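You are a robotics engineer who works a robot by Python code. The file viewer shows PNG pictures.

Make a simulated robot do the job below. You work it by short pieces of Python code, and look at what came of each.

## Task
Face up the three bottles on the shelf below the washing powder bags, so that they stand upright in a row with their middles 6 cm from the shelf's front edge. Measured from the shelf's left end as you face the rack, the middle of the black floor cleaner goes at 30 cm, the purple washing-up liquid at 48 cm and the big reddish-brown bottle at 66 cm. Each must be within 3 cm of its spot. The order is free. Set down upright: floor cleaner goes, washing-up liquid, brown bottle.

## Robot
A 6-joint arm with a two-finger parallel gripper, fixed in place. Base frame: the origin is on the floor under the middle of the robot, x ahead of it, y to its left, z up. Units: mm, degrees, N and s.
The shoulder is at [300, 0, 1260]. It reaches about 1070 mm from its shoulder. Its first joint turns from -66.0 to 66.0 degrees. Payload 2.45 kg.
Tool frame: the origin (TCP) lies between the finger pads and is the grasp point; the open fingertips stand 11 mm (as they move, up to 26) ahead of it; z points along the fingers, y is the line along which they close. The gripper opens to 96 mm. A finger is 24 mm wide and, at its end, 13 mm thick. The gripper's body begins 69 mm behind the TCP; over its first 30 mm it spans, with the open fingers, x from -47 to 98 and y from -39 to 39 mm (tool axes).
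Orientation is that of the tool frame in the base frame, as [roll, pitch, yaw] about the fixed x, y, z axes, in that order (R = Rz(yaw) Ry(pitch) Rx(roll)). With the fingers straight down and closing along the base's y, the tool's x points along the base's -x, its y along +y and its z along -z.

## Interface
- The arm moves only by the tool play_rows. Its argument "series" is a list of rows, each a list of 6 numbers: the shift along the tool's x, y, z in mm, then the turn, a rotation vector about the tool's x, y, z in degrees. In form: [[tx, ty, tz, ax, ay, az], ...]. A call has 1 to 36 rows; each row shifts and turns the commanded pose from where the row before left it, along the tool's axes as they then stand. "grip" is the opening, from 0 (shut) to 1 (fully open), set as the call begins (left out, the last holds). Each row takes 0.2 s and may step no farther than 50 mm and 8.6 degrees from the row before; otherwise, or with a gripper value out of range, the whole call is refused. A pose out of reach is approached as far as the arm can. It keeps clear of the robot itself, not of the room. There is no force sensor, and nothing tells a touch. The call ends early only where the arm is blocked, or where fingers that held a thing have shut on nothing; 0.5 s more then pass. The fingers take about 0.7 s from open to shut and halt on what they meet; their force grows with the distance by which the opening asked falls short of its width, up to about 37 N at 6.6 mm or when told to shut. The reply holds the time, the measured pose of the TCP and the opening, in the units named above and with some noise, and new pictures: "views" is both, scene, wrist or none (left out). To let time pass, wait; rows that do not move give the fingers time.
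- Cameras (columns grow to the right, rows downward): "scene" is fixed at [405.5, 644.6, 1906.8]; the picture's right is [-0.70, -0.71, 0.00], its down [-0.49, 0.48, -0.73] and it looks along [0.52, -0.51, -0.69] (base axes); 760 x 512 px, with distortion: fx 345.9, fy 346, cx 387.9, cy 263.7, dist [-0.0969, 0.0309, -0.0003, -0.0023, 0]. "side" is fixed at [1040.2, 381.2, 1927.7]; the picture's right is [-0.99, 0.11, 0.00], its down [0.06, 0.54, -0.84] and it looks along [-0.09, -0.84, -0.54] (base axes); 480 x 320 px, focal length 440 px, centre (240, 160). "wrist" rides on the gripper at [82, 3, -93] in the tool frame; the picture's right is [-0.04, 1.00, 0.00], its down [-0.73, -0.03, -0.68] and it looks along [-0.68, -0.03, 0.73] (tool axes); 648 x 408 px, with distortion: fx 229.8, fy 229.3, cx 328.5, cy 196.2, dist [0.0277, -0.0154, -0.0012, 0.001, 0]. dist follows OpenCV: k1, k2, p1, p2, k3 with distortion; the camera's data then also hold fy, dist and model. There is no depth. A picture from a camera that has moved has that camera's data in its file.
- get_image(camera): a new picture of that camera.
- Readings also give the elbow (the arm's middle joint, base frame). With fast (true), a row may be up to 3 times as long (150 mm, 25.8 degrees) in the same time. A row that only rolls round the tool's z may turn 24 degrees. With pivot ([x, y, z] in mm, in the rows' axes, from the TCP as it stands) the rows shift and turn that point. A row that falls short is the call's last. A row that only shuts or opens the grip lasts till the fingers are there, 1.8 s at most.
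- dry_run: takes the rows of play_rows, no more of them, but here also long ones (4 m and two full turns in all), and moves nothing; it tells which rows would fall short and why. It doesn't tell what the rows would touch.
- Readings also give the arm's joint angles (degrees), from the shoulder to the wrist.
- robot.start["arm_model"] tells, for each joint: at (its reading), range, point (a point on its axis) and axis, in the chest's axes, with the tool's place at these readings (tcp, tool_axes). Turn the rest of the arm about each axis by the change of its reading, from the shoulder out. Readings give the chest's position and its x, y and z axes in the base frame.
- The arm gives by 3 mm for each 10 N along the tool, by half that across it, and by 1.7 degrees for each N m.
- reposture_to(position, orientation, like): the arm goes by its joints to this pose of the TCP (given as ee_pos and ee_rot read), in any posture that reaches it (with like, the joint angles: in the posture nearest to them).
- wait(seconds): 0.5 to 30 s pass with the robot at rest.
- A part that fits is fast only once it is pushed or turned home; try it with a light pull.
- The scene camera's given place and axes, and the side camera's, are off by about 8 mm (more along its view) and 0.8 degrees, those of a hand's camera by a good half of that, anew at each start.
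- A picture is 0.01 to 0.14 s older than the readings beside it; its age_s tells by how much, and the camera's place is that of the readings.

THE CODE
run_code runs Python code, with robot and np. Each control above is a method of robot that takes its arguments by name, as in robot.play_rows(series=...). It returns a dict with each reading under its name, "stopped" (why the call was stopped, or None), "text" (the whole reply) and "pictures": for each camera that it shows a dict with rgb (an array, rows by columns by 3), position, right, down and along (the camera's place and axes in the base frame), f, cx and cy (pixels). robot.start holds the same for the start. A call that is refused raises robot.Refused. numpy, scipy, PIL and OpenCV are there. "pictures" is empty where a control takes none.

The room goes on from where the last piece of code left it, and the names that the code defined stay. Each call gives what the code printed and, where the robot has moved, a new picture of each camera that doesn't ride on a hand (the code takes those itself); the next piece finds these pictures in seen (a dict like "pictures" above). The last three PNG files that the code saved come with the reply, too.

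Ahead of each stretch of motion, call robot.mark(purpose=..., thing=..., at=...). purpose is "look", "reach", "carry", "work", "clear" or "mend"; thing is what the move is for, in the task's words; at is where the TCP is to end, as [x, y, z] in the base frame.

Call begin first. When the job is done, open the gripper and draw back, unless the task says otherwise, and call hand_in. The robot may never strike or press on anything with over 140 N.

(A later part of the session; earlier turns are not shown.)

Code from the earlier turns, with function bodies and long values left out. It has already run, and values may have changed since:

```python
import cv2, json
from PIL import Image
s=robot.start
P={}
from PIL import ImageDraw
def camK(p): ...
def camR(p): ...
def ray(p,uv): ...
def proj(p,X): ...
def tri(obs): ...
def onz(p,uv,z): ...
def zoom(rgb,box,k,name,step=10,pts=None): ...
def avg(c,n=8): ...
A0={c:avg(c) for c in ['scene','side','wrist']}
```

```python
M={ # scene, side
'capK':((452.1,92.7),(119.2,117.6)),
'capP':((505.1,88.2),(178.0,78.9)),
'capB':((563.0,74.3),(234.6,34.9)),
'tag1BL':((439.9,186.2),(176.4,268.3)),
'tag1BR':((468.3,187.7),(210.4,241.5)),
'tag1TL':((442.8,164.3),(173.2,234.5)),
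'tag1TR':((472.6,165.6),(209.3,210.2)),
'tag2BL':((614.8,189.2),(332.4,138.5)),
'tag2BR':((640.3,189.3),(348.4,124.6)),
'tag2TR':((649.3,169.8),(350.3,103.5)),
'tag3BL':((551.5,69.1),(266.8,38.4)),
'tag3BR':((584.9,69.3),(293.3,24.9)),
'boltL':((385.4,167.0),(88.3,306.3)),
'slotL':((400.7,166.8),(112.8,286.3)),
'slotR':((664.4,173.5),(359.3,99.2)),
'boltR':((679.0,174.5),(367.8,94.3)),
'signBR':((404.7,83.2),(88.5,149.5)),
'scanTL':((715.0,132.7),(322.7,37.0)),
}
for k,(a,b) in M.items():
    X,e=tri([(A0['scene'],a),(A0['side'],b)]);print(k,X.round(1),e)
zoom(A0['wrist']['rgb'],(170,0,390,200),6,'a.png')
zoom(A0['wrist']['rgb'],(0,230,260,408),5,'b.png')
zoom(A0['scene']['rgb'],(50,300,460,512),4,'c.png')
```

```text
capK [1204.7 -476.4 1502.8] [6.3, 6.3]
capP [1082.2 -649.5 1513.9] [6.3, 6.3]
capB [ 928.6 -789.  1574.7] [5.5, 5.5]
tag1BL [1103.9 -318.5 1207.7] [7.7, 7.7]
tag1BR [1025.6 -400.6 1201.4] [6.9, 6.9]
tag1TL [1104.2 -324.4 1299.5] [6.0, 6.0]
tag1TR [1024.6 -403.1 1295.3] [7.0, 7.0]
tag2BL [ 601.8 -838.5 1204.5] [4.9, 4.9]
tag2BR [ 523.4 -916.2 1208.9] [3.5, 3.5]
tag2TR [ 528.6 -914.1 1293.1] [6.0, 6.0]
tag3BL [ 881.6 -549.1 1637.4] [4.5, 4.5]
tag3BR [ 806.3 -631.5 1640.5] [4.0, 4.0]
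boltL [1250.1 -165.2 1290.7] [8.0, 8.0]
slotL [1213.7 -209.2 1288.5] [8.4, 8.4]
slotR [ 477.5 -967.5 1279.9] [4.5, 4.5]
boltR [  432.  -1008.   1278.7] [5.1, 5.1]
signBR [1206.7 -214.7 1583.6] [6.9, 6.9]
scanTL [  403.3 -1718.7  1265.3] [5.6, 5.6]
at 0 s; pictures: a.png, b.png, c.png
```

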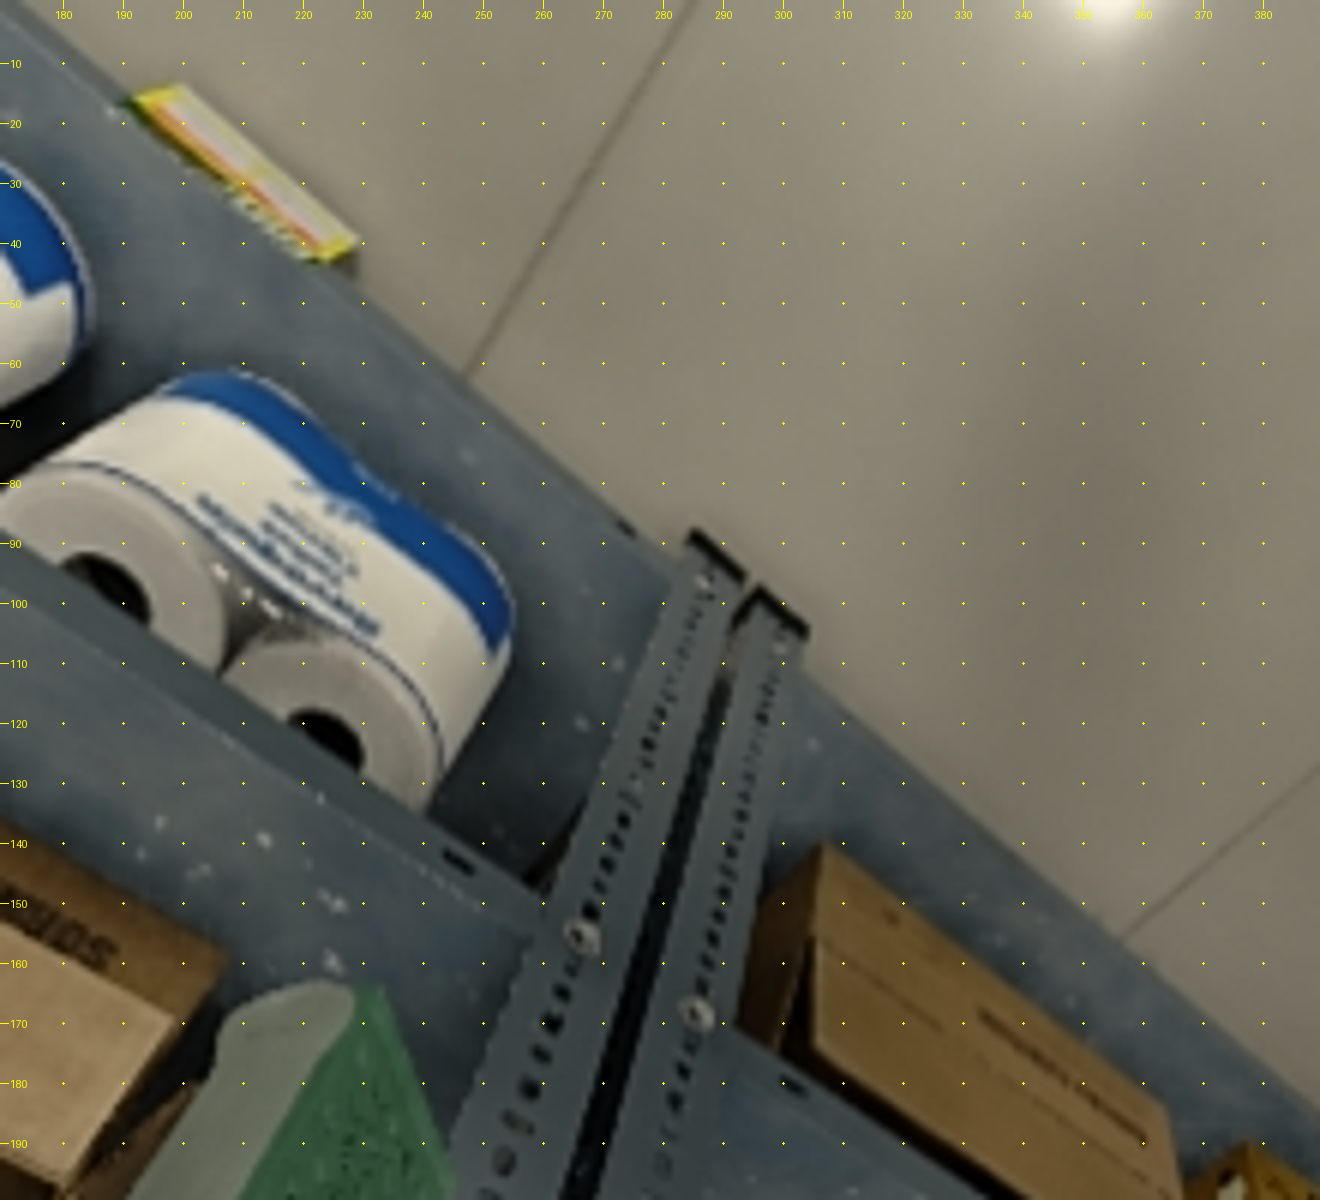

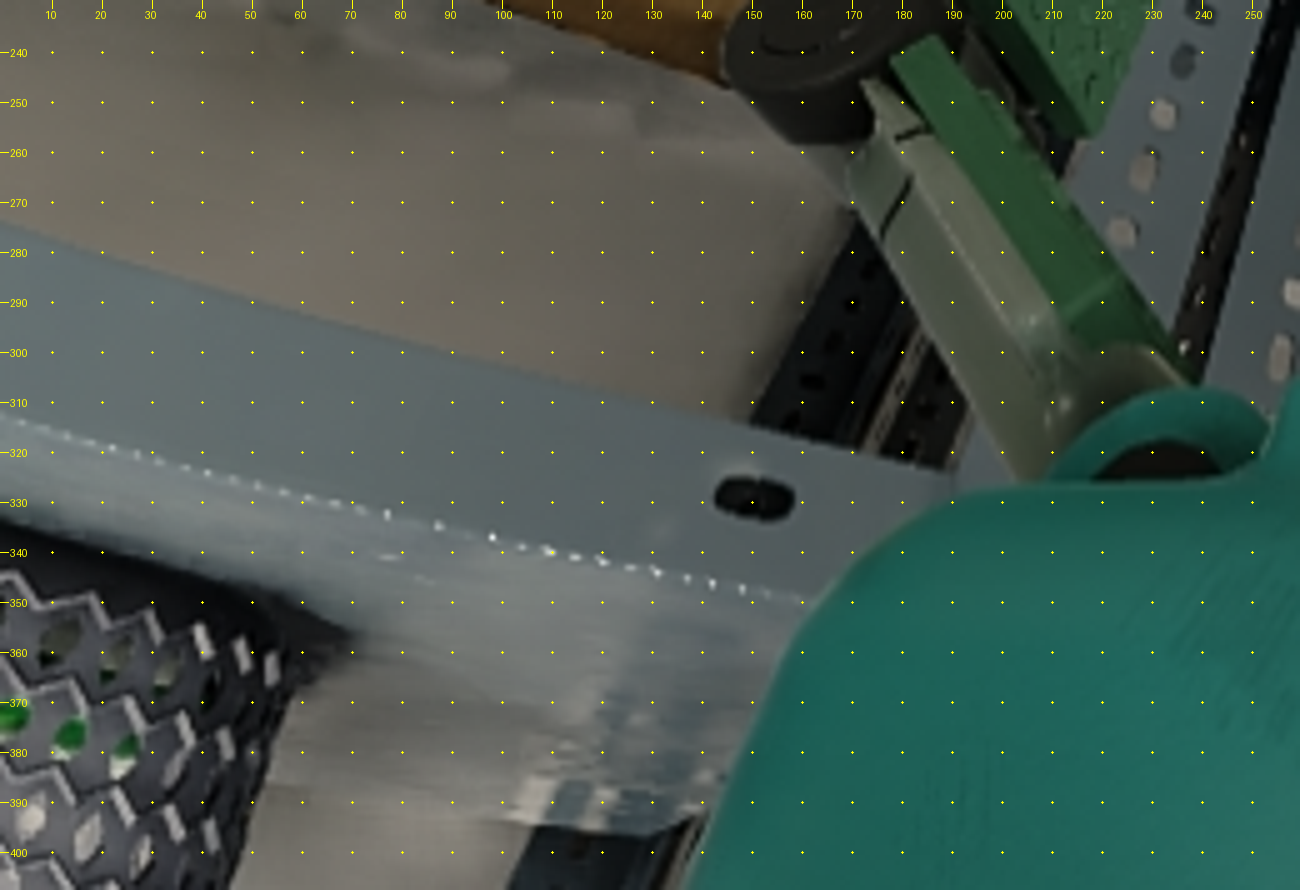

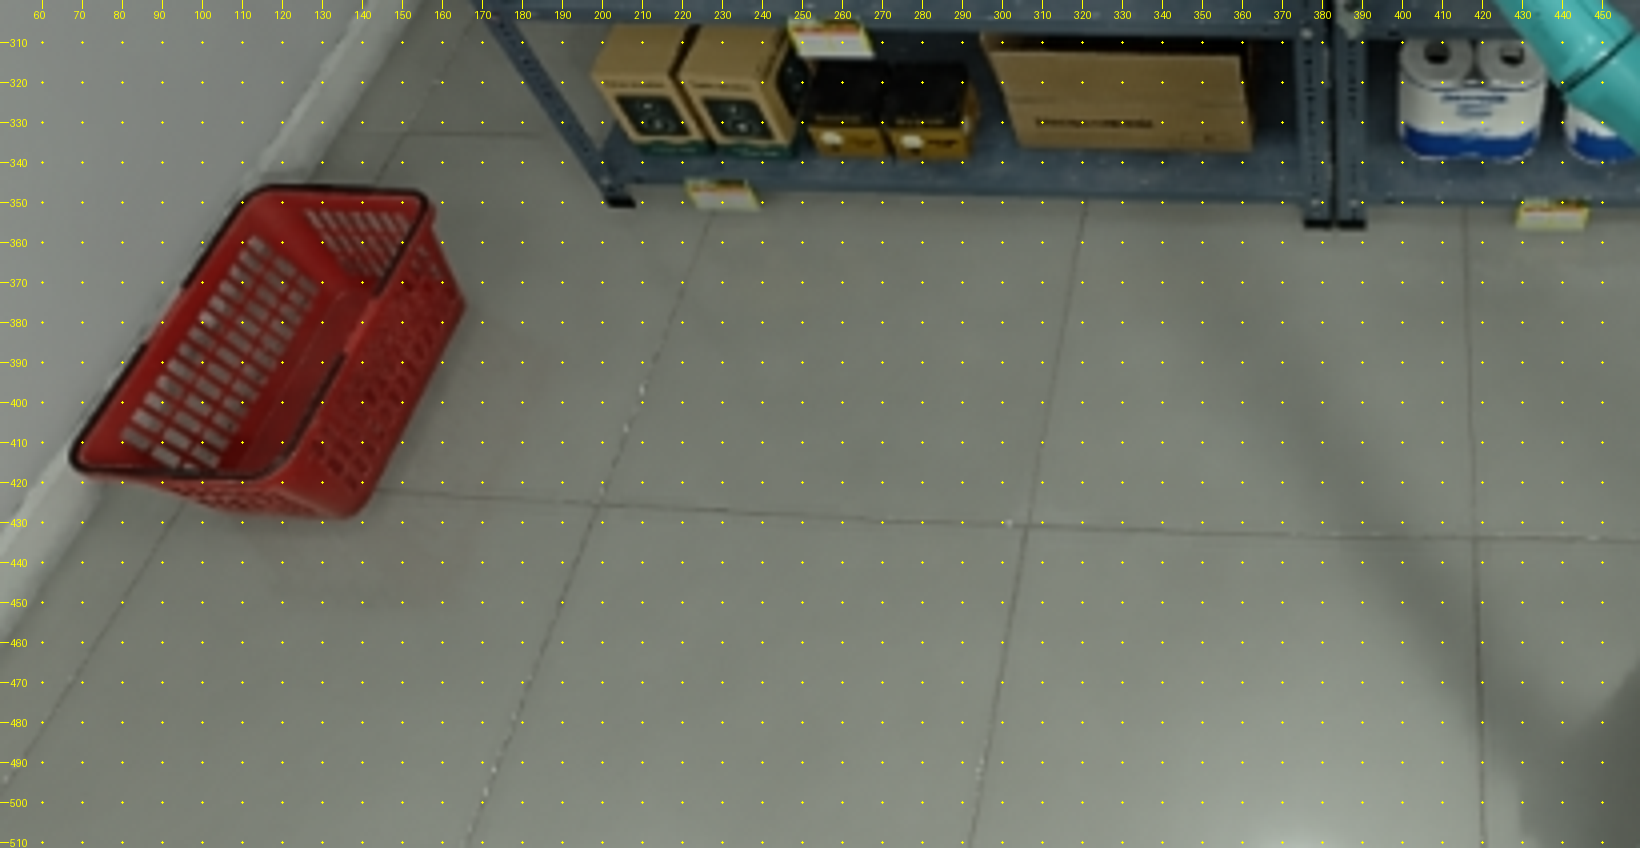

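```python
from scipy.spatial.transform import Rotation as Rot
from scipy.optimize import least_squares
def corr(p,d):
    # d: shift (cam axes), rotvec deg (cam axes)
    R=camR(p);q=dict(p)
    q['position']=np.array(p['position'])+R@d[:3]
    R2=R@Rot.from_rotvec(d[3:],degrees=True).as_matrix()
    q['right'],q['down'],q['along']=R2.T
    return q
VIEWS={'sc':('scene',A0['scene']),'si':('side',A0['side']),'w0':('wrist',A0['wrist'])}
# points: name -> (frame, (a,b,c) each a number or param name, obs)
PT={}
INIT={'ox':1262,'oy':-155,'th':-134.2}
def add(name,fr,spec,init,obs):
    sp=[]
    for i,(s_,v) in enumerate(zip(spec,init)):
        if s_ is None: s_=f'{name}.{i}'
        if isinstance(s_,str): INIT.setdefault(s_,v)
        sp.append(s_)
    PT[name]=(fr,sp,obs)
def ob(k): return {'sc':M[k][0],'si':M[k][1]}
N=None
add('capK','r',(N,N,N),(270,180,1500),ob('capK'))
add('capP','r',(N,N,N),(480,210,1510),ob('capP'))
add('capB','r',(N,N,N),(690,200,1570),ob('capB'))
add('tag1BL','r',(N,'vtag',N),(230,-2,1205),ob('tag1BL'))
add('tag1BR','r',(N,'vtag',N),(340,-2,1205),ob('tag1BR'))
add('tag1TL','r',(N,'vtag',N),(230,-2,1295),ob('tag1TL'))
add('tag1TR','r',(N,'vtag',N),(340,-2,1295),ob('tag1TR'))
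add('tag2BL','r',(N,'vtag',N),(950,-2,1205),ob('tag2BL'))
add('tag2BR','r',(N,'vtag',N),(1060,-2,1205),ob('tag2BR'))
add('tag2TR','r',(N,'vtag',N),(1060,-2,1295),ob('tag2TR'))
add('tag3BL','r',(N,'vtag',N),(550,-2,1640),ob('tag3BL'))
add('tag3BR','r',(N,'vtag',N),(660,-2,1640),ob('tag3BR'))
add('boltL','r',(20,'vb','z3'),(20,-5,1285),ob('boltL'))
add('slotL','r',('usl',0,'z3'),(75,0,1285),ob('slotL'))
add('slotR','r',('usr',0,'z3'),(1125,0,1285),ob('slotR'))
add('boltR','r',('ubr','vb','z3'),(1180,-5,1285),ob('boltR'))
add('signBR','r',(N,N,N),(80,-10,1580),ob('signBR'))
add('scanTL','r',(N,N,N),(1700,450,1265),ob('scanTL'))
add('slotR4','r',('usr',0,'z4'),(1125,0,1700),{'sc':(735.2,53.8)})
add('boltR4','r',('ubr','vb','z4'),(1180,-5,1700),{'sc':(755.6,53.3)})
add('boltLL3','r',('ubl','vb','z3'),(-35,-5,1285),{'sc':(369.8,167.2)})
add('boltLL2','r',('ubl','vb','z2'),(-35,-5,880),{'sc':(373.6,250.2)})
add('boltLL1','r',('ubl','vb','z1'),(-35,-5,480),{'sc':(376.2,307.8),'w0':(285.6,168.4)})
add('boltLL0','r',('ubl','vb','z0'),(-35,-5,80),{'sc':(378.3,350.1),'w0':(299.5,106.5)})
add('boltL1','r',(20,'vb','z1'),(20,-5,480),{'w0':(266.5,155.6)})
add('boltL0','r',(20,'vb','z0'),(20,-5,80),{'sc':(387.9,350.2),'w0':(287.0,97.0)})
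add('slotL2','r',('usl',0,'z2'),(75,0,880),{'w0':(150.3,329.2)})
add('slotL1','r',('usl',0,'z1'),(75,0,480),{'w0':(245.8,143.0),'sc':(397.8,308.3)})
add('slotL0','r',('usl',0,'z0'),(75,0,80),{'w0':(273.8,87.4),'sc':(397.0,349.8)})
add('boltR2','r',('ubr','vb','z2'),(1180,-5,880),{'si':(352.4,188.5)})
add('tag0BL','r',(N,'vtag',N),(250,-2,10),{'sc':(428.5,356.7),'w0':(229.2,38.8)})
add('tag0BR','r',(N,'vtag',N),(360,-2,10),{'sc':(445.5,356.9),'w0':(200.0,13.3)})
add('tile1','r',(N,'vtile',0),(-400,-400,0),{'sc':(306.1,430.8),'w0':(451.7,74.3)})
add('tile2','r',(N,'vtile',0),(-1000,-400,0),{'sc':(198.8,425.3),'w0':(510.8,162.0)})
add('footR','r',(N,N,0),(42,-3,0),{'sc':(391.0,356.8),'w0':(285.0,87.2)})
add('footL','r',(N,N,0),(-55,-3,0),{'sc':(375.4,356.6),'w0':(304.6,104.0)})
ch=np.array(s['chest position']);CA=np.array(s['chest axes']).T
am=s['arm_model']
for j in (3,5): print(ch+CA@am['point'][j])
print(ch+CA@am['tcp'])
add('elb','b',(645.5,N,977.8),(0,60,0),{'sc':(471.4,351.5)})
add('wr','b',(1022,N,1106),(0,50,0),{'sc':(389.8,260.3)})
def r2b(X,v):
    t=np.radians(v['th']);U=np.array([np.cos(t),np.sin(t),0]);V=np.array([-np.sin(t),np.cos(t),0])
    X=np.asarray(X,float)
    return np.array([v['ox'],v['oy'],0])+X[...,0:1]*U+X[...,1:2]*V+X[...,2:3]*np.array([0,0,1.])
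def b2r(X,v):
    t=np.radians(v['th']);Rm=np.array([[np.cos(t),np.sin(t),0],[-np.sin(t),np.cos(t),0],[0,0,1]])
    return (np.asarray(X,float)-[v['ox'],v['oy'],0])@Rm.T
def BA(verbose=True):
    names=list(INIT);cams=['scene','side','wrist']
    wv=[k for k in VIEWS if VIEWS[k][0]=='wrist']
    def unpack(x):
        v=dict(zip(names,x));c={k:x[len(names)+6*i:len(names)+6*i+6] for i,k in enumerate(cams)}
        e={k:x[len(names)+18+6*i:len(names)+24+6*i] for i,k in enumerate(wv)}
        V={k:corr(p,c[cn]+e.get(k,0)) for k,(cn,p) in VIEWS.items()}
        return v,c,V,e
    def res(x,show=False):
        v,c,V,ex=unpack(x);r=[]
        for n,(fr,sp,obs) in PT.items():
            X=np.array([v[a] if isinstance(a,str) else a for a in sp],float)
            Xb=r2b(X,v) if fr=='r' else X
            es={k:(proj(V[k],Xb)[0]-uv) for k,uv in obs.items()}
            for e in es.values(): r+=list(e/0.5)
            if show: print(n,X.round(1),{k:e.round(1).tolist() for k,e in es.items()})
        for k in cams:
            sc=0.55 if k=='wrist' else 1
            r+=list(c[k]/(np.array([5,5,9,.5,.5,.5])*sc))
        for k in wv: r+=list(ex[k]/np.array([.7,.7,.7,.1,.1,.1]))
        return np.array(r)
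    x0=np.r_[[INIT[n] for n in names],np.zeros(18+6*len(wv))]
    o=least_squares(res,x0,loss='soft_l1',f_scale=2,x_scale='jac')
    if verbose: res(o.x,True)
    v,c,V,e=unpack(o.x)
    sd=np.sqrt(np.diag(np.linalg.pinv(o.jac.T@o.jac)))
    print({n:(round(v[n],1),round(sd[i],1)) for i,n in enumerate(names) if '.' not in n})
    print({k:a.round(2) for k,a in c.items()})
    return v,c,V
v,cc,V=BA()
```

```text
[645.91074   2.57194 978.07582]
[1020.88521    5.98501 1107.98861]
[1021.11985    5.96285  886.38714]
capK [ 262.6  165.  1511.7] {'sc': [0.1, -0.2], 'si': [-0.0, 0.1]}
capP [ 464.1  197.6 1522.1] {'sc': [-0.0, 0.1], 'si': [0.0, -0.1]}
capB [ 664.1  186.6 1580.5] {'sc': [-0.0, 0.1], 'si': [0.0, -0.1]}
tag1BL [ 2.2780e+02 -1.1000e+00  1.2135e+03] {'sc': [0.0, 0.2], 'si': [-0.1, -0.1]}
tag1BR [ 3.3810e+02 -1.1000e+00  1.2097e+03] {'sc': [0.0, 0.0], 'si': [-0.0, -0.0]}
tag1TL [ 2.3040e+02 -1.1000e+00  1.3086e+03] {'sc': [0.1, -0.5], 'si': [0.1, 0.3]}
tag1TR [ 3.4030e+02 -1.1000e+00  1.3028e+03] {'sc': [-0.1, 0.1], 'si': [-0.0, -0.1]}
tag2BL [ 9.2260e+02 -1.1000e+00  1.2197e+03] {'sc': [-0.1, -0.1], 'si': [0.2, 0.1]}
tag2BR [ 1.0294e+03 -1.1000e+00  1.2235e+03] {'sc': [0.3, -0.3], 'si': [-0.2, 0.4]}
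tag2TR [ 1.0226e+03 -1.1000e+00  1.3063e+03] {'sc': [-0.3, 0.2], 'si': [0.3, -0.3]}
tag3BL [ 5.4060e+02 -1.1000e+00  1.6388e+03] {'sc': [0.4, 0.2], 'si': [-0.5, -0.1]}
tag3BR [ 6.4480e+02 -1.1000e+00  1.6431e+03] {'sc': [-0.1, -0.2], 'si': [0.1, 0.1]}
boltL [  20.    -3.6 1293.5] {'sc': [0.2, 0.3], 'si': [0.1, 0.2]}
slotL [  75.4    0.  1293.5] {'sc': [-0.1, 0.1], 'si': [-0.0, -0.3]}
slotR [1093.3    0.  1293.5] {'sc': [0.1, -0.0], 'si': [0.2, 0.1]}
boltR [1150.7   -3.6 1293.5] {'sc': [-0.0, -0.1], 'si': [0.1, -0.3]}
signBR [  83.4   -8.6 1588.6] {'sc': [-0.1, 0.2], 'si': [0.0, -0.1]}
scanTL [1619.1  439.3 1289.3] {'sc': [0.0, -0.1], 'si': [-0.0, 0.1]}
slotR4 [1093.3    0.  1697.2] {'sc': [-0.1, -0.3]}
boltR4 [1150.7   -3.6 1697.2] {'sc': [0.0, 0.2]}
boltLL3 [ -38.    -3.6 1293.5] {'sc': [0.1, 0.0]}
boltLL2 [-38.   -3.6 888.5] {'sc': [0.0, -0.2]}
boltLL1 [-38.   -3.6 482.8] {'sc': [0.1, 0.2], 'w0': [0.0, -0.1]}
boltLL0 [-38.   -3.6  77.8] {'sc': [-0.0, 0.1], 'w0': [-0.3, 0.9]}
boltL1 [ 20.   -3.6 482.8] {'w0': [0.1, -0.1]}
boltL0 [20.  -3.6 77.8] {'sc': [-0.2, 0.1], 'w0': [0.0, -0.0]}
slotL2 [ 75.4   0.  888.5] {'w0': [-0.0, -0.0]}
slotL1 [ 75.4   0.  482.8] {'w0': [0.0, 0.1], 'sc': [-0.0, -0.6]}
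slotL0 [75.4  0.  77.8] {'w0': [0.3, -0.3], 'sc': [-0.2, 0.2]}
boltR2 [1150.7   -3.6  888.5] {'si': [-0.4, 0.1]}
tag0BL [275.1  -1.1   6.5] {'sc': [0.1, 0.0], 'w0': [0.0, 0.0]}
tag0BR [378.5  -1.1   5.5] {'sc': [-0.5, 0.0], 'w0': [-0.1, -0.1]}
tile1 [-409.7 -472.1    0. ] {'sc': [0.1, -0.2], 'w0': [0.2, -0.0]}
tile2 [-1014.   -472.1     0. ] {'sc': [0.1, 0.1], 'w0': [-0.1, 0.1]}
footR [39.4 -0.2  0. ] {'sc': [-0.1, -0.1], 'w0': [0.0, -0.1]}
footL [-59.3  -1.1   0. ] {'sc': [-0.2, -0.0], 'w0': [-0.1, -0.1]}
elb [645.5  56.6 977.8] {'sc': [0.2, 0.2]}
wr [1022.    44.8 1106. ] {'sc': [0.0, 0.0]}
{'ox': (np.float64(1266.4), np.float64(2.9)), 'oy': (np.float64(-143.3), np.float64(3.5)), 'th': (np.float64(-135.1), np.float64(0.2)), 'vtag': (np.float64(-1.1), np.float64(1.7)), 'vb': (np.float64(-3.6), np.float64(1.0)), 'z3': (np.float64(1293.5), np.float64(2.7)), 'usl': (np.float64(75.4), np.float64(0.9)), 'usr': (np.float64(1093.3), np.float64(5.0)), 'ubr': (np.float64(1150.7), np.float64(5.2)), 'z4': (np.float64(1697.2), np.float64(3.3)), 'ubl': (np.float64(-38.0), np.float64(1.1)), 'z2': (np.float64(888.5), np.float64(2.6)), 'z1': (np.float64(482.8), np.float64(4.2)), 'z0': (np.float64(77.8), np.float64(6.5)), 'vtile': (np.float64(-472.1), np.float64(3.7))}
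{'scene': array([ 4.25,  3.96,  0.56, -0.04, -0.77, -0.23]), 'side': array([-0.29, -2.04,  1.13, -0.19,  0.21,  0.41]), 'wrist': array([ 0.72, -0.64, -3.33,  0.03,  0.01,  0.37])}
at 0 s; pictures: none, as the robot has not moved
```

```python
def onplane(p,uv,ax,val):
    o,d=ray(p,uv);a=b2r(o,v);b=b2r(o+d,v)-a
    return a+b*(val-a[ax])/b[ax]
print('front top edge')
for uv in [(95,291.5),(120.7,272.3),(160,243.3),(230,191.8),(280,155),(320,125.5)]: print(onplane(V['si'],uv,1,0.5).round(1))
for uv in [(407,163.2),(507.3,165),(562,166)]: print(onplane(V['sc'],uv,1,0.5).round(1))
print('wrist lower shelf top/bottom edge')
for uv in [(22,319),(98,337),(142,346.3),(0,274),(150,314.5)]: print(onplane(V['w0'],uv,1,0.5).round(1))
print('upper shelf lower edge')
for uv in [(90,82),(170,51.5),(240,26)]: print(onplane(V['si'],uv,1,0).round(1))
print('post edges')
for uv in [(36,190),(77.5,319),(63,180),(101,317),(27,190),(69.5,319)]: print(onplane(V['si'],uv,1,-2).round(1))
print('right end')
for uv in [(290,66),(340,79.5)]: print(onplane(V['si'],uv,2,1309).round(1))
for uv in [(640,133.5),(678,164)]: print(onplane(V['sc'],uv,2,1309).round(1))
print('back')
for uv in [(90,153),(160,118),(260,69)]: print(onplane(V['si'],uv,2,1309).round(1))
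print('shoulder',b2r([300,0,1260],v),'tcp',b2r(s['ee_pos'],v))
zoom(A0['side']['rgb'],(155,70,210,170),11,'a.png',5)
zoom(A0['side']['rgb'],(205,25,265,140),10,'b.png',5)
zoom(A0['scene']['rgb'],(480,68,575,155),13,'c.png',5)
```

```text
front top edge
[4.0500e+01 5.0000e-01 1.3105e+03]
[9.7300e+01 5.0000e-01 1.3107e+03]
[1.9530e+02 5.0000e-01 1.3103e+03]
[4.1440e+02 5.0000e-01 1.3089e+03]
[6.2060e+02 5.0000e-01 1.3076e+03]
[8.2950e+02 5.0000e-01 1.3065e+03]
[9.8700e+01 5.0000e-01 1.3085e+03]
[4.6950e+02 5.0000e-01 1.3081e+03]
[6.7700e+02 5.0000e-01 1.3101e+03]
wrist lower shelf top/bottom edge
[1.745e+02 5.000e-01 9.039e+02]
[1.148e+02 5.000e-01 9.042e+02]
[7.500e+01 5.000e-01 9.049e+02]
[2.111e+02 5.000e-01 8.749e+02]
[8.260e+01 5.000e-01 8.747e+02]
upper shelf lower edge
[ 113.2    0.  1682.9]
[ 268.9    0.  1684.6]
[ 453.4    0.  1684.3]
post edges
[  -3.8   -2.  1562.1]
[  -3.7   -2.  1282.4]
[  36.9   -2.  1556.2]
[  37.6   -2.  1245.4]
[ -15.2   -2.  1568.8]
[ -16.3   -2.  1295.4]
right end
[1172.   329.7 1309. ]
[1171.2  115.8 1309. ]
[1174.7  346.3 1309. ]
[1172.9   52.1 1309. ]
back
[ 314.5  401.1 1309. ]
[ 567.   403.4 1309. ]
[1075.9  402.2 1309. ]
shoulder [ 583.93291623 -783.25000418 1260.        ] tcp [  66.09299727 -277.36669913  883.8       ]
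at 0 s; pictures: a.png, b.png, c.png
```

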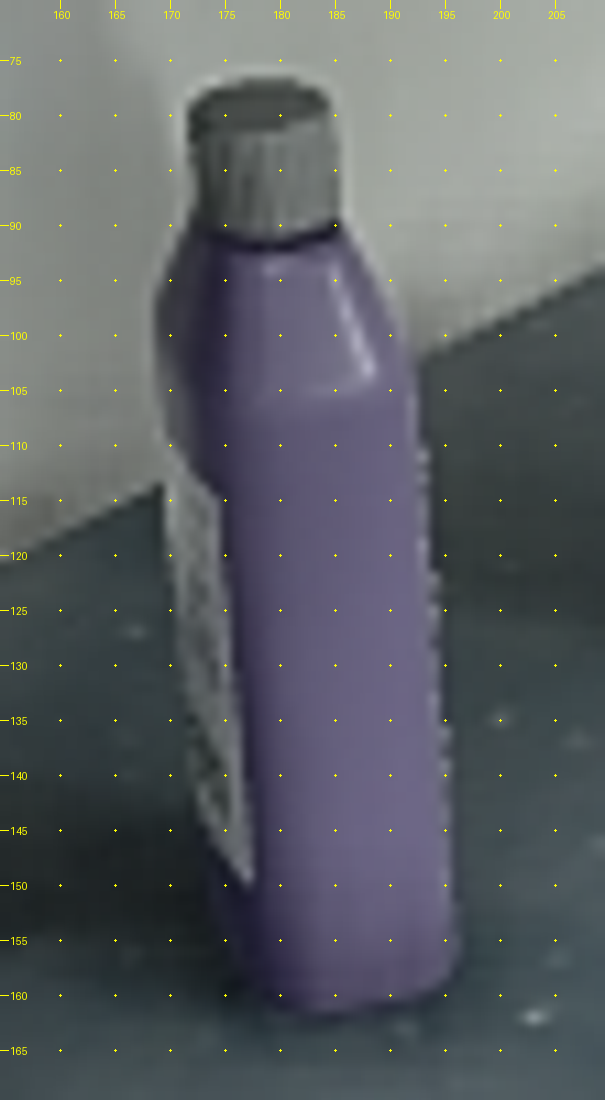

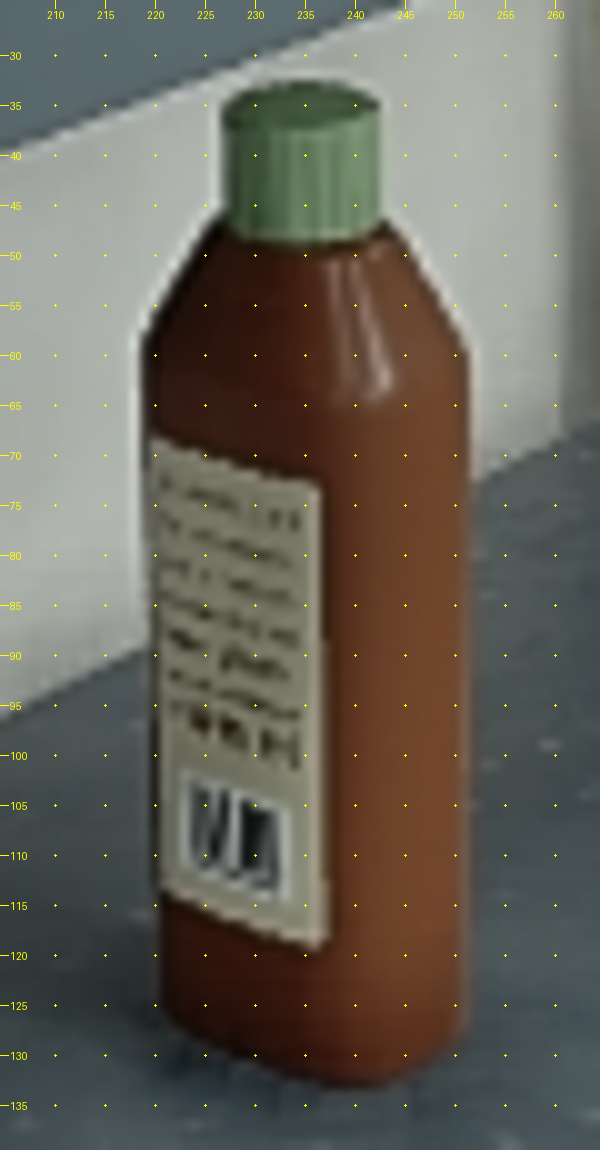

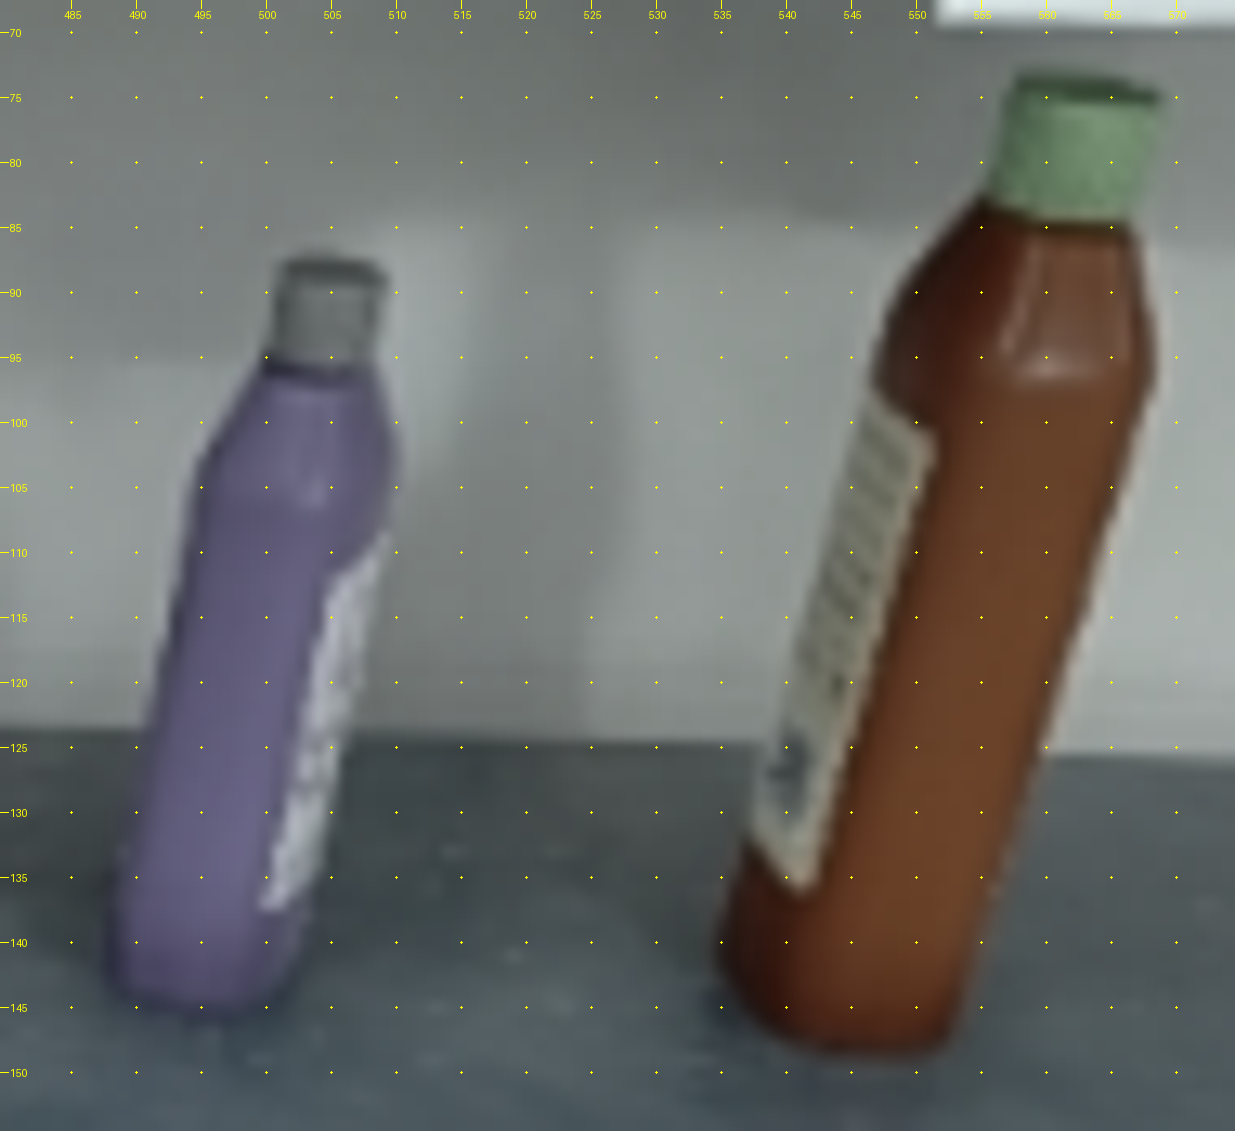

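```python
ZS=1309.
from scipy.spatial import ConvexHull
def ring(c,a,b,ang,z,n=3.0,m=90):
    t=np.linspace(0,2*np.pi,m,endpoint=False)
    x=a*np.sign(np.cos(t))*abs(np.cos(t))**(2/n);y=b*np.sign(np.sin(t))*abs(np.sin(t))**(2/n)
    A=np.radians(ang)
    return np.c_[c[0]+x*np.cos(A)-y*np.sin(A),c[1]+x*np.sin(A)+y*np.cos(A),np.full(m,z)]
def sdist(p,pts3,uvs):
    h=ConvexHull(proj(p,r2b(pts3,v)))
    return (np.array(uvs)@h.equations[:,:2].T+h.equations[:,2]).max(1)
SIL={'P':{'si':[(168.6,102),(169.3,112),(170.3,125),(171.8,140),(192.2,105),(193.6,120),(194.8,135),(196,152),(185,161.5),(190,160.8),(180,161),(194.5,158.7)],
          'sc':[(493.7,107),(491.8,116),(490.5,123),(488,138),(510,105),(507.7,117),(506.3,123),(503.7,136),(495,145.6),(499,145.2),(490,144.6)]},
     'B':{'si':[(218.6,62),(219,75),(219.5,88),(220,110),(220.4,122),(251.5,62),(251.5,72),(251.4,100),(251.3,122),(240,133.3),(230,131.3),(224,128.7),(247,131.2)],
          'sc':[(546.3,97),(542.8,110),(539,123),(535,138),(567.7,99),(564.3,110),(560.3,124),(555,141),(546,148.8),(540,147.7),(551,148.5),(536.5,145)]},
     'K':{'si':[(108,148),(110.5,162),(113.5,178),(116.3,193),(140,144),(142.5,161),(144.5,176),(146.3,190),(130,203),(138,201.5),(122,201.3)],
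          'sc':[(441.7,113),(440.8,122),(439,140),(459.2,112),(458.3,122),(455.6,141),(447,146.6)]}}
SH={}
def fitshape(k,top):
    c0=np.array([v[f'cap{k}.0'],v[f'cap{k}.1']])
    def pts(x):
        a,b,n=(x[2],x[2],2) if k=='K' else (x[2],x[3],x[5])
        return np.vstack([ring(x[:2],a-3,b-3,x[4],ZS,n),ring(x[:2],a,b,x[4],ZS+6,n),ring(x[:2],a,b,x[4],ZS+top,n)])
    def r(x):
        return np.r_[np.concatenate([sdist(V[c],pts(x),u) for c,u in SIL[k].items()])/.5,(x[:2]-c0)/1.5,(x[5]-3)/.7,(x[3]-25)/100,(x[4]-90)/300]
    o=min([least_squares(r,np.r_[c0,38,24,a0,3]) for a0 in (50,75,100,125)],key=lambda o:o.cost)
    SH[k]=o.x;print(k,o.x.round(1),round(o.cost,1),np.sqrt(np.diag(np.linalg.pinv(o.jac.T@o.jac))).round(1))
np.set_printoptions(suppress=True,linewidth=160)
fitshape('K',160);fitshape('P',175);fitshape('B',225)
```

```text
K [264.2 168.   33.1  25.   88.4   3. ] 7.3 [  0.5   0.9   0.3 100.   54.    0.7]
P [464.6 197.5  36.5  27.4  58.5   3. ] 1.7 [0.7 1.  2.  1.  1.9 0.6]
B [665.5 187.1  44.   33.   92.5   2.9] 1.8 [0.8 0.8 1.5 1.7 4.6 0.4]
at 0 s; pictures: none, as the robot has not moved
```

```python
def Rtool(head,pitch):
    a=np.radians(head+v['th']);p=np.radians(pitch)
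    z=np.array([np.cos(a)*np.cos(p),np.sin(a)*np.cos(p),-np.sin(p)]);y=np.array([-np.sin(a),np.cos(a),0])
    return np.c_[np.cross(y,z),y,z]
def hd(h): return np.array([np.cos(np.radians(h)),np.sin(np.radians(h)),0])
def meas(n=6):
    rs=[robot.get_image(camera='side') for _ in range(n)]
    return np.mean([r['ee_pos'] for r in rs],0),Rot.from_euler('xyz',[r['ee_rot'] for r in rs],degrees=True).mean().as_matrix(),rs[-1]
def FK(q):
    R=np.eye(3);t=np.zeros(3);pts=[]
    for i in range(7):
        p=np.array(am['point'][i]);ax=np.array(am['axis'][i]);pts.append(R@p+t)
        if np.linalg.norm(ax)<.5: continue
        Ri=Rot.from_rotvec(ax/np.linalg.norm(ax)*(q[i]-am['at'][i]),degrees=True).as_matrix()
        t=R@(p-Ri@p)+t;R=R@Ri
    return ch+CA@(R@am['tcp']+t),CA@R@np.array(am['tool_axes']).T,np.array(pts)@CA.T+ch
def IK(p,R,q0):
    def r(q):
        a,b,_=FK(q);return np.r_[a-p,Rot.from_matrix(b.T@R).as_rotvec()*300,(q-q0)*.01]
    o=least_squares(r,q0);return o.x,np.linalg.norm(o.fun[:6])
def rows_of(poses,start):
    p,R=start;out=[]
    for p2,R2 in poses:
        out.append([float(x) for x in np.r_[R.T@(p2-p),Rot.from_matrix(R.T@R2).as_rotvec(degrees=True)]]);p,R=p2,R2
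    return out
def bez(Ps,t):
    Ps=[np.array(p,float) for p in Ps]
    while len(Ps)>1: Ps=[a+(b-a)*t for a,b in zip(Ps,Ps[1:])]
    return Ps[0]
def slerp(R0,R1,t): return R0@Rot.from_rotvec(Rot.from_matrix(R0.T@R1).as_rotvec()*t).as_matrix()
def sm(t,a=0,b=1):
    t=np.clip((t-a)/(b-a),0,1);return t*t*(3-2*t)
def timed(f,vmax=42,wmax=7.5,e0=.25,e1=.3):
    ts=np.linspace(0,1,301);ps=[f(t) for t in ts]
    d=[max(np.linalg.norm(b[0]-a[0])/vmax,np.degrees(Rot.from_matrix(a[1].T@b[1]).magnitude())/wmax) for a,b in zip(ps,ps[1:])]
    S=np.r_[0,np.cumsum(d)];x=np.linspace(0,1,1001)
    w=np.minimum(1,np.minimum(x/e0,(1-x)/e1));c=np.cumsum(w);n=int(np.ceil(S[-1]/w.mean()))
    return [f(np.interp(np.interp((i+1)/n,x,c/c[-1])*S[-1],S,ts)) for i in range(n)]
GP=np.array([[x,y,z] for x in(-12,12) for y in(-62,62) for z in(15,)]+[[x,y,-30] for x in(-15,15) for y in(-78,78)]+[[x,y,z] for x in(-47,102) for y in(-42,42) for z in(-69,-115)]+[[x,y,z] for x in(-48,48) for y in(-50,50) for z in(-170,-260)],float)
def check(poses,q):
    q=np.array(q,float)
    for p,R in poses:
        q,e=IK(p,R,q);g=b2r(GP@R.T+p,v);_,_,J=FK(q)
        cl=np.hypot(np.maximum(-g[:,1],0),np.maximum(g[:,2]-ZS,0)).min()
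        print(b2r(p,v).round(),q.round(),round(e,1),'clear',round(cl),'elbow',b2r(J[3],v).round())
    return q
try:
    p0,R0,r=meas()
except Exception as ex:
    print('no readings',ex);p0=np.array(s['ee_pos']);R0=Rot.from_euler('xyz',s['ee_rot'],degrees=True).as_matrix()
print(p0,Rot.from_matrix(R0).as_euler('xyz',degrees=True))
CMD=(p0,R0)
PIT=10;hP=58.
gP=np.array([464.5,197.5,ZS+122]);pre=gP-170*hd(hP)
a=b2r(p0,v);R1=Rtool(hP,PIT)
f=lambda t:(r2b(bez([a,a+[90,0,280],pre-290*hd(hP)+[0,0,15],pre],t),v),slerp(R0,R1,1-(1-min(t/.9,1))**1.5))
path=timed(f,46,8)
check(path,s['joint angles'])
print(robot.dry_run(series=rows_of(path,CMD))['text'])
```

```text
no readings 'ee_pos'
[1023.9    6.7  883.8] [-179.9   -0.1 -180. ]
[  67. -277.  887.] [  -1.   46.   -0.   69.   -0. -115.    1.] 0.0 clear 210 elbow [ 336. -541.  979.]
[  70. -277.  896.] [  -1.   45.    0.   71.   -2. -115.    2.] 0.0 clear 214 elbow [ 337. -543.  976.]
[  75. -277.  911.] [  -1.   45.    0.   75.   -3. -116.    3.] 0.0 clear 216 elbow [ 338. -546.  973.]
[  81. -277.  932.] [  -1.   44.    0.   79.   -6. -117.    4.] 0.0 clear 220 elbow [ 339. -550.  969.]
[  90. -275.  959.] [  -2.   44.    0.   84.  -10. -118.    6.] 0.0 clear 225 elbow [ 338. -553.  967.]
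[ 100. -273.  994.] [  -3.   44.    0.   89.  -15. -119.    7.] 0.0 clear 228 elbow [ 335. -556.  968.]
[ 113. -269. 1033.] [  -3.   44.    0.   93.  -22. -120.    8.] 0.0 clear 227 elbow [ 330. -556.  972.]
[ 125. -263. 1073.] [  -4.   46.    0.   96.  -28. -120.    8.] 0.0 clear 227 elbow [ 323. -555.  979.]
[ 138. -256. 1113.] [  -4.   47.    0.   98.  -35. -119.    8.] 0.0 clear 224 elbow [ 315. -552.  989.]
[ 152. -246. 1154.] [  -4.   49.    0.  100.  -41. -117.    8.] 0.0 clear 221 elbow [ 307. -547. 1001.]
[ 167. -234. 1195.] [  -4.   51.    0.  100.  -47. -115.    9.] 0.0 clear 215 elbow [ 300. -541. 1015.]
[ 182. -220. 1234.] [  -4.   54.    0.  100.  -52. -112.    9.] 0.0 clear 195 elbow [ 295. -532. 1031.]
[ 198. -202. 1272.] [  -3.   56.    0.   98.  -56. -109.   11.] 0.0 clear 172 elbow [ 292. -521. 1047.]
[ 215. -182. 1307.] [  -2.   59.    0.   96.  -59. -105.   13.] 0.0 clear 147 elbow [ 292. -508. 1065.]
[ 234. -158. 1340.] [   0.   61.    0.   94.  -62. -101.   16.] 0.0 clear 122 elbow [ 296. -492. 1082.]
[ 254. -131. 1369.] [  3.  64.   0.  90. -63. -97.  19.] 0.0 clear 103 elbow [ 303. -476. 1100.]
[ 276. -100. 1393.] [  5.  66.   0.  86. -64. -93.  22.] 0.0 clear 89 elbow [ 314. -458. 1118.]
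[ 298.  -67. 1411.] [  8.  68.   0.  82. -65. -89.  26.] 0.0 clear 89 elbow [ 327. -440. 1135.]
[ 318.  -36. 1422.] [ 11.  71.   0.  77. -64. -86.  29.] 0.0 clear 91 elbow [ 341. -425. 1151.]
[ 335.   -9. 1428.] [ 13.  72.   0.  73. -63. -84.  31.] 0.0 clear 67 elbow [ 355. -412. 1164.]
[ 349.   13. 1431.] [ 15.  74.   0.  70. -61. -82.  32.] 0.0 clear 50 elbow [ 366. -403. 1175.]
[ 360.   31. 1432.] [ 17.  75.   0.  67. -60. -81.  33.] 0.0 clear 39 elbow [ 375. -396. 1184.]
[ 368.   43. 1431.] [ 18.  76.   0.  65. -60. -80.  34.] 0.0 clear 35 elbow [ 382. -391. 1190.]
[ 373.   51. 1431.] [ 18.  76.   0.  64. -59. -79.  34.] 0.0 clear 34 elbow [ 386. -389. 1194.]
[ 374.   53. 1431.] [ 19.  76.   0.  63. -59. -79.  34.] 0.0 clear 34 elbow [ 387. -388. 1195.]
would fall short: row 3, 4, 5, 6, 8, 21, 22, 23, 24 (row 3: joint 5 at its end (1 is at the shoulder); short by 17.0 mm and 3.0 degrees; another posture of the arm reaches the last pose)
at 0 s; pictures: scene, side
```

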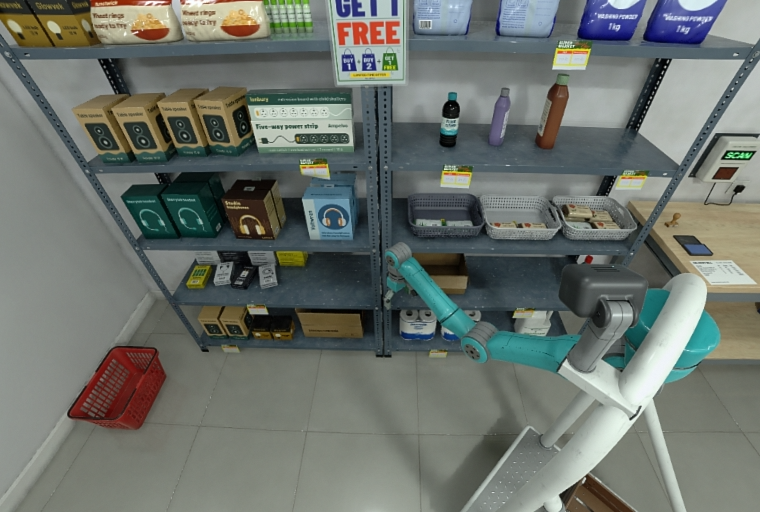

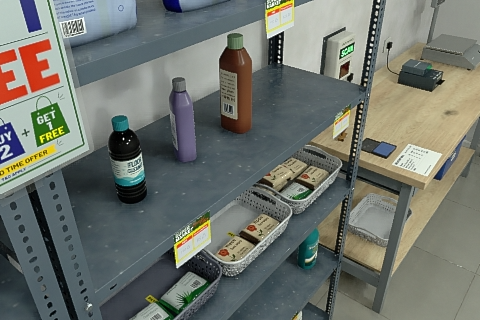

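```python
R0=Rtool(-v['th'],90);CMD=(p0,R0)
f=lambda t:(r2b(bez([a,a+[90,0,280],pre-290*hd(hP)+[0,0,15],pre],t),v),Rtool(-v['th']+(hP+v['th'])*sm(t,.1,.95),90+(PIT-90)*(1-(1-min(t/.8,1))**1.5)))
path=timed(f,46,8,.2,.25)
check(path,s['joint angles'])
print(robot.dry_run(series=rows_of(path,CMD))['text'])
```

```text
[  68. -277.  888.] [  -0.   45.   -0.   70.   -0. -115.    0.] 0.0 clear 210 elbow [ 337. -541.  978.]
[  72. -277.  902.] [  -0.   45.    0.   74.   -0. -115.    0.] 0.0 clear 213 elbow [ 342. -544.  972.]
[  79. -277.  925.] [   0.   43.    0.   80.    0. -116.   -0.] 0.0 clear 214 elbow [ 348. -546.  964.]
[  89. -275.  956.] [   1.   42.    0.   87.    0. -116.   -1.] 0.0 clear 214 elbow [ 356. -548.  957.]
[ 102. -273.  997.] [   2.   41.    0.   94.    1. -116.   -1.] 0.0 clear 215 elbow [ 363. -547.  952.]
[ 115. -268. 1040.] [   3.   41.    0.  101.    0. -116.   -0.] 0.0 clear 213 elbow [ 367. -544.  952.]
[ 128. -261. 1083.] [   4.   42.    0.  106.   -1. -115.    1.] 0.0 clear 208 elbow [ 368. -539.  955.]
[ 142. -253. 1124.] [   4.   43.    0.  110.   -4. -113.    3.] 0.0 clear 202 elbow [ 366. -533.  962.]
[ 155. -244. 1162.] [   4.   44.    0.  112.   -9. -111.    5.] 0.0 clear 197 elbow [ 361. -527.  970.]
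[ 168. -233. 1197.] [   4.   46.    0.  114.  -15. -109.    6.] 0.0 clear 191 elbow [ 354. -522.  981.]
[ 180. -221. 1231.] [   3.   48.    0.  114.  -21. -107.    8.] 0.0 clear 184 elbow [ 345. -517.  992.]
[ 194. -207. 1262.] [   3.   50.    0.  113.  -28. -104.    9.] 0.0 clear 177 elbow [ 337. -512. 1005.]
[ 207. -192. 1291.] [   2.   52.    0.  111.  -35. -101.   11.] 0.0 clear 168 elbow [ 329. -506. 1020.]
[ 222. -174. 1319.] [  3.  55.   0. 108. -41. -98.  13.] 0.0 clear 154 elbow [ 323. -499. 1036.]
[ 238. -152. 1347.] [  3.  57.   0. 103. -48. -94.  15.] 0.0 clear 133 elbow [ 320. -489. 1053.]
[ 257. -126. 1373.] [  4.  60.   0.  98. -54. -91.  18.] 0.0 clear 109 elbow [ 320. -475. 1074.]
[ 279.  -94. 1396.] [  7.  64.   0.  91. -60. -88.  22.] 0.0 clear 94 elbow [ 325. -457. 1099.]
[ 303.  -60. 1414.] [  9.  67.   0.  83. -62. -86.  26.] 0.0 clear 93 elbow [ 335. -437. 1128.]
[ 324.  -26. 1425.] [ 12.  71.   0.  77. -63. -85.  29.] 0.0 clear 83 elbow [ 348. -420. 1152.]
[ 342.    2. 1430.] [ 14.  73.   0.  72. -62. -83.  31.] 0.0 clear 58 elbow [ 361. -407. 1169.]
[ 356.   25. 1431.] [ 16.  74.  -0.  68. -61. -81.  32.] 0.0 clear 43 elbow [ 372. -398. 1181.]
[ 366.   41. 1432.] [ 18.  75.  -0.  66. -60. -80.  33.] 0.0 clear 35 elbow [ 380. -392. 1188.]
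[ 372.   50. 1431.] [ 18.  76.  -0.  64. -59. -79.  34.] 0.0 clear 34 elbow [ 385. -389. 1193.]
[ 374.   53. 1431.] [ 19.  76.  -0.  63. -59. -79.  34.] 0.0 clear 34 elbow [ 387. -388. 1195.]
would fall short: row 3 (row 3: joint 5 at its end (1 is at the shoulder); short by 25.0 mm and 4.0 degrees; another posture of the arm reaches the last pose)
at 0 s; pictures: scene, side
```

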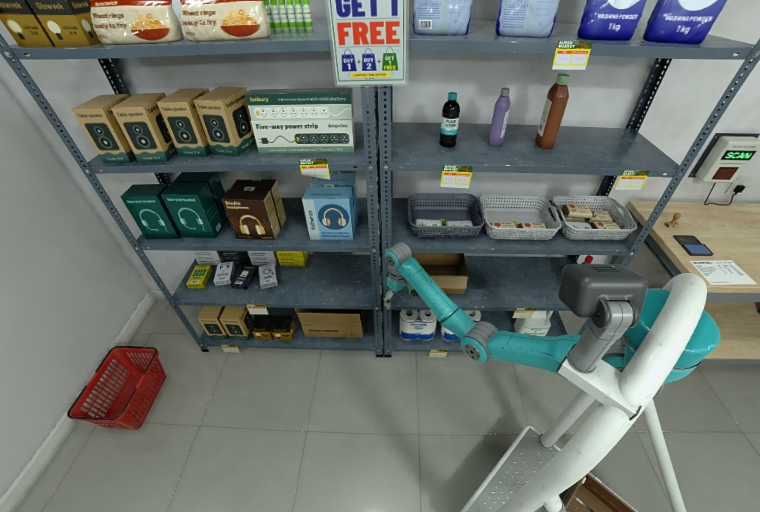

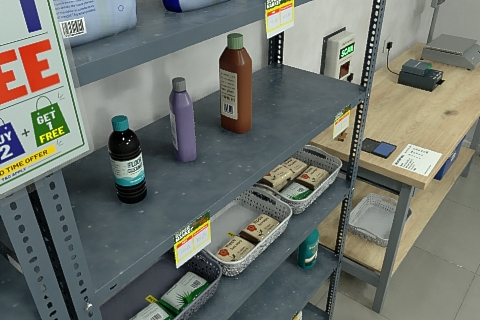

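```python
pre=gP-195*hd(hP)
f=lambda t:(r2b(bez([a,a+[70,10,240],pre-270*hd(hP)+[0,0,20],pre],t),v),Rtool(-v['th']+(hP+v['th'])*sm(t,.1,.97),90+(PIT-90)*(1-(1-min(t/.8,1))**1.6)))
path=timed(f,46,8,.2,.25)
check(path,s['joint angles'])
d=robot.dry_run(series=rows_of(path,CMD))['text'];print(d)
LAST=s
def go(path,grip=None,views=None):
    global CMD,LAST
    kw={}
    if grip is not None: kw['grip']=grip
    if views: kw['views']=views
    r=robot.play_rows(series=rows_of(path,CMD),**kw)
    CMD=path[-1];LAST=r
    Rm=Rot.from_euler('xyz',r['ee_rot'],degrees=True).as_matrix()
    print('t',r['time_s'],'stopped',r['stopped'],'rack',b2r(r['ee_pos'],v).round(1),'err',(b2r(r['ee_pos'],v)-b2r(CMD[0],v)).round(1),Rot.from_matrix(CMD[1].T@Rm).as_rotvec(degrees=True).round(2),'open',r['opening'],r['joint angles'])
    return r
def mark(purpose,thing,path): robot.mark(purpose=purpose,thing=thing,at=[round(float(x),1) for x in path[-1][0]])
if 'would fall short' not in d:
    mark('reach','purple washing-up liquid',[(r2b(gP,v),None)])
    go(path)
    A1={c:avg(c,6) for c in ['scene','side','wrist']}
    zoom(A1['wrist']['rgb'],(0,0,648,408),2,'a.png',50)
```

```text
[  67. -277.  888.] [  -1.   46.   -0.   70.   -0. -114.    1.] 0.0 clear 210 elbow [ 337. -541.  978.]
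[  70. -277.  899.] [  -0.   45.   -0.   73.   -0. -115.    0.] 0.0 clear 212 elbow [ 342. -544.  972.]
[  76. -276.  918.] [   0.   43.   -0.   79.    0. -115.   -0.] 0.0 clear 212 elbow [ 348. -547.  963.]
[  84. -274.  945.] [   1.   42.   -0.   86.    0. -114.   -1.] 0.0 clear 213 elbow [ 356. -550.  955.]
[  95. -270.  983.] [   2.   40.   -0.   93.    0. -114.   -1.] 0.0 clear 212 elbow [ 365. -552.  948.]
[ 107. -265. 1024.] [   3.   40.   -0.  100.    0. -112.   -0.] 0.0 clear 210 elbow [ 370. -550.  945.]
[ 119. -259. 1065.] [   3.   40.   -0.  105.   -1. -111.    1.] 0.0 clear 205 elbow [ 372. -547.  946.]
[ 131. -251. 1104.] [   3.   41.   -0.  109.   -4. -109.    3.] 0.0 clear 199 elbow [ 371. -543.  950.]
[ 144. -242. 1142.] [   3.   42.   -0.  112.   -8. -107.    5.] 0.0 clear 194 elbow [ 367. -539.  956.]
[ 156. -233. 1178.] [   3.   43.   -0.  114.  -14. -105.    7.] 0.0 clear 189 elbow [ 360. -534.  966.]
[ 169. -222. 1212.] [   3.   45.   -0.  114.  -20. -103.    8.] 0.0 clear 183 elbow [ 351. -529.  977.]
[ 182. -209. 1245.] [   2.   47.   -0.  113.  -27. -101.   10.] 0.0 clear 176 elbow [ 342. -523.  990.]
[ 196. -195. 1276.] [  2.  50.  -0. 111. -33. -98.  11.] 0.0 clear 169 elbow [ 333. -517. 1005.]
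[ 211. -179. 1307.] [  2.  52.  -0. 109. -40. -96.  13.] 0.0 clear 160 elbow [ 325. -508. 1022.]
[ 227. -160. 1336.] [  2.  55.  -0. 105. -47. -93.  15.] 0.0 clear 139 elbow [ 320. -498. 1041.]
[ 246. -136. 1364.] [  3.  59.  -0. 100. -53. -90.  18.] 0.0 clear 117 elbow [ 318. -484. 1063.]
[ 267. -108. 1390.] [  5.  62.  -0.  93. -59. -88.  21.] 0.0 clear 100 elbow [ 320. -466. 1090.]
[ 290.  -76. 1411.] [  8.  66.  -0.  86. -62. -87.  25.] 0.0 clear 95 elbow [ 327. -446. 1119.]
[ 312.  -44. 1424.] [ 10.  70.  -0.  80. -63. -86.  27.] 0.0 clear 100 elbow [ 339. -429. 1144.]
[ 330.  -17. 1430.] [ 13.  72.  -0.  75. -63. -85.  30.] 0.0 clear 76 elbow [ 351. -416. 1161.]
[ 344.    4. 1432.] [ 15.  73.   0.  71. -62. -83.  31.] 0.0 clear 57 elbow [ 362. -406. 1172.]
[ 353.   20. 1432.] [ 16.  74.   0.  69. -61. -82.  32.] 0.0 clear 46 elbow [ 370. -400. 1179.]
[ 359.   29. 1431.] [ 17.  75.   0.  68. -60. -81.  33.] 0.0 clear 40 elbow [ 374. -397. 1183.]
[ 361.   32. 1431.] [ 17.  75.   0.  67. -60. -81.  33.] 0.0 clear 38 elbow [ 376. -396. 1184.]
every row is in reach
t 5.5 stopped None rack [ 361.8   34.  1430.9] err [ 0.7  1.9 -0.1] [ 0.07  0.2  -0.08] open 96.0 [17.0, 75.0, 0.0, 67.5, -59.9, -80.9, 32.4]
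at 5 s; pictures: scene, side, a.png
```

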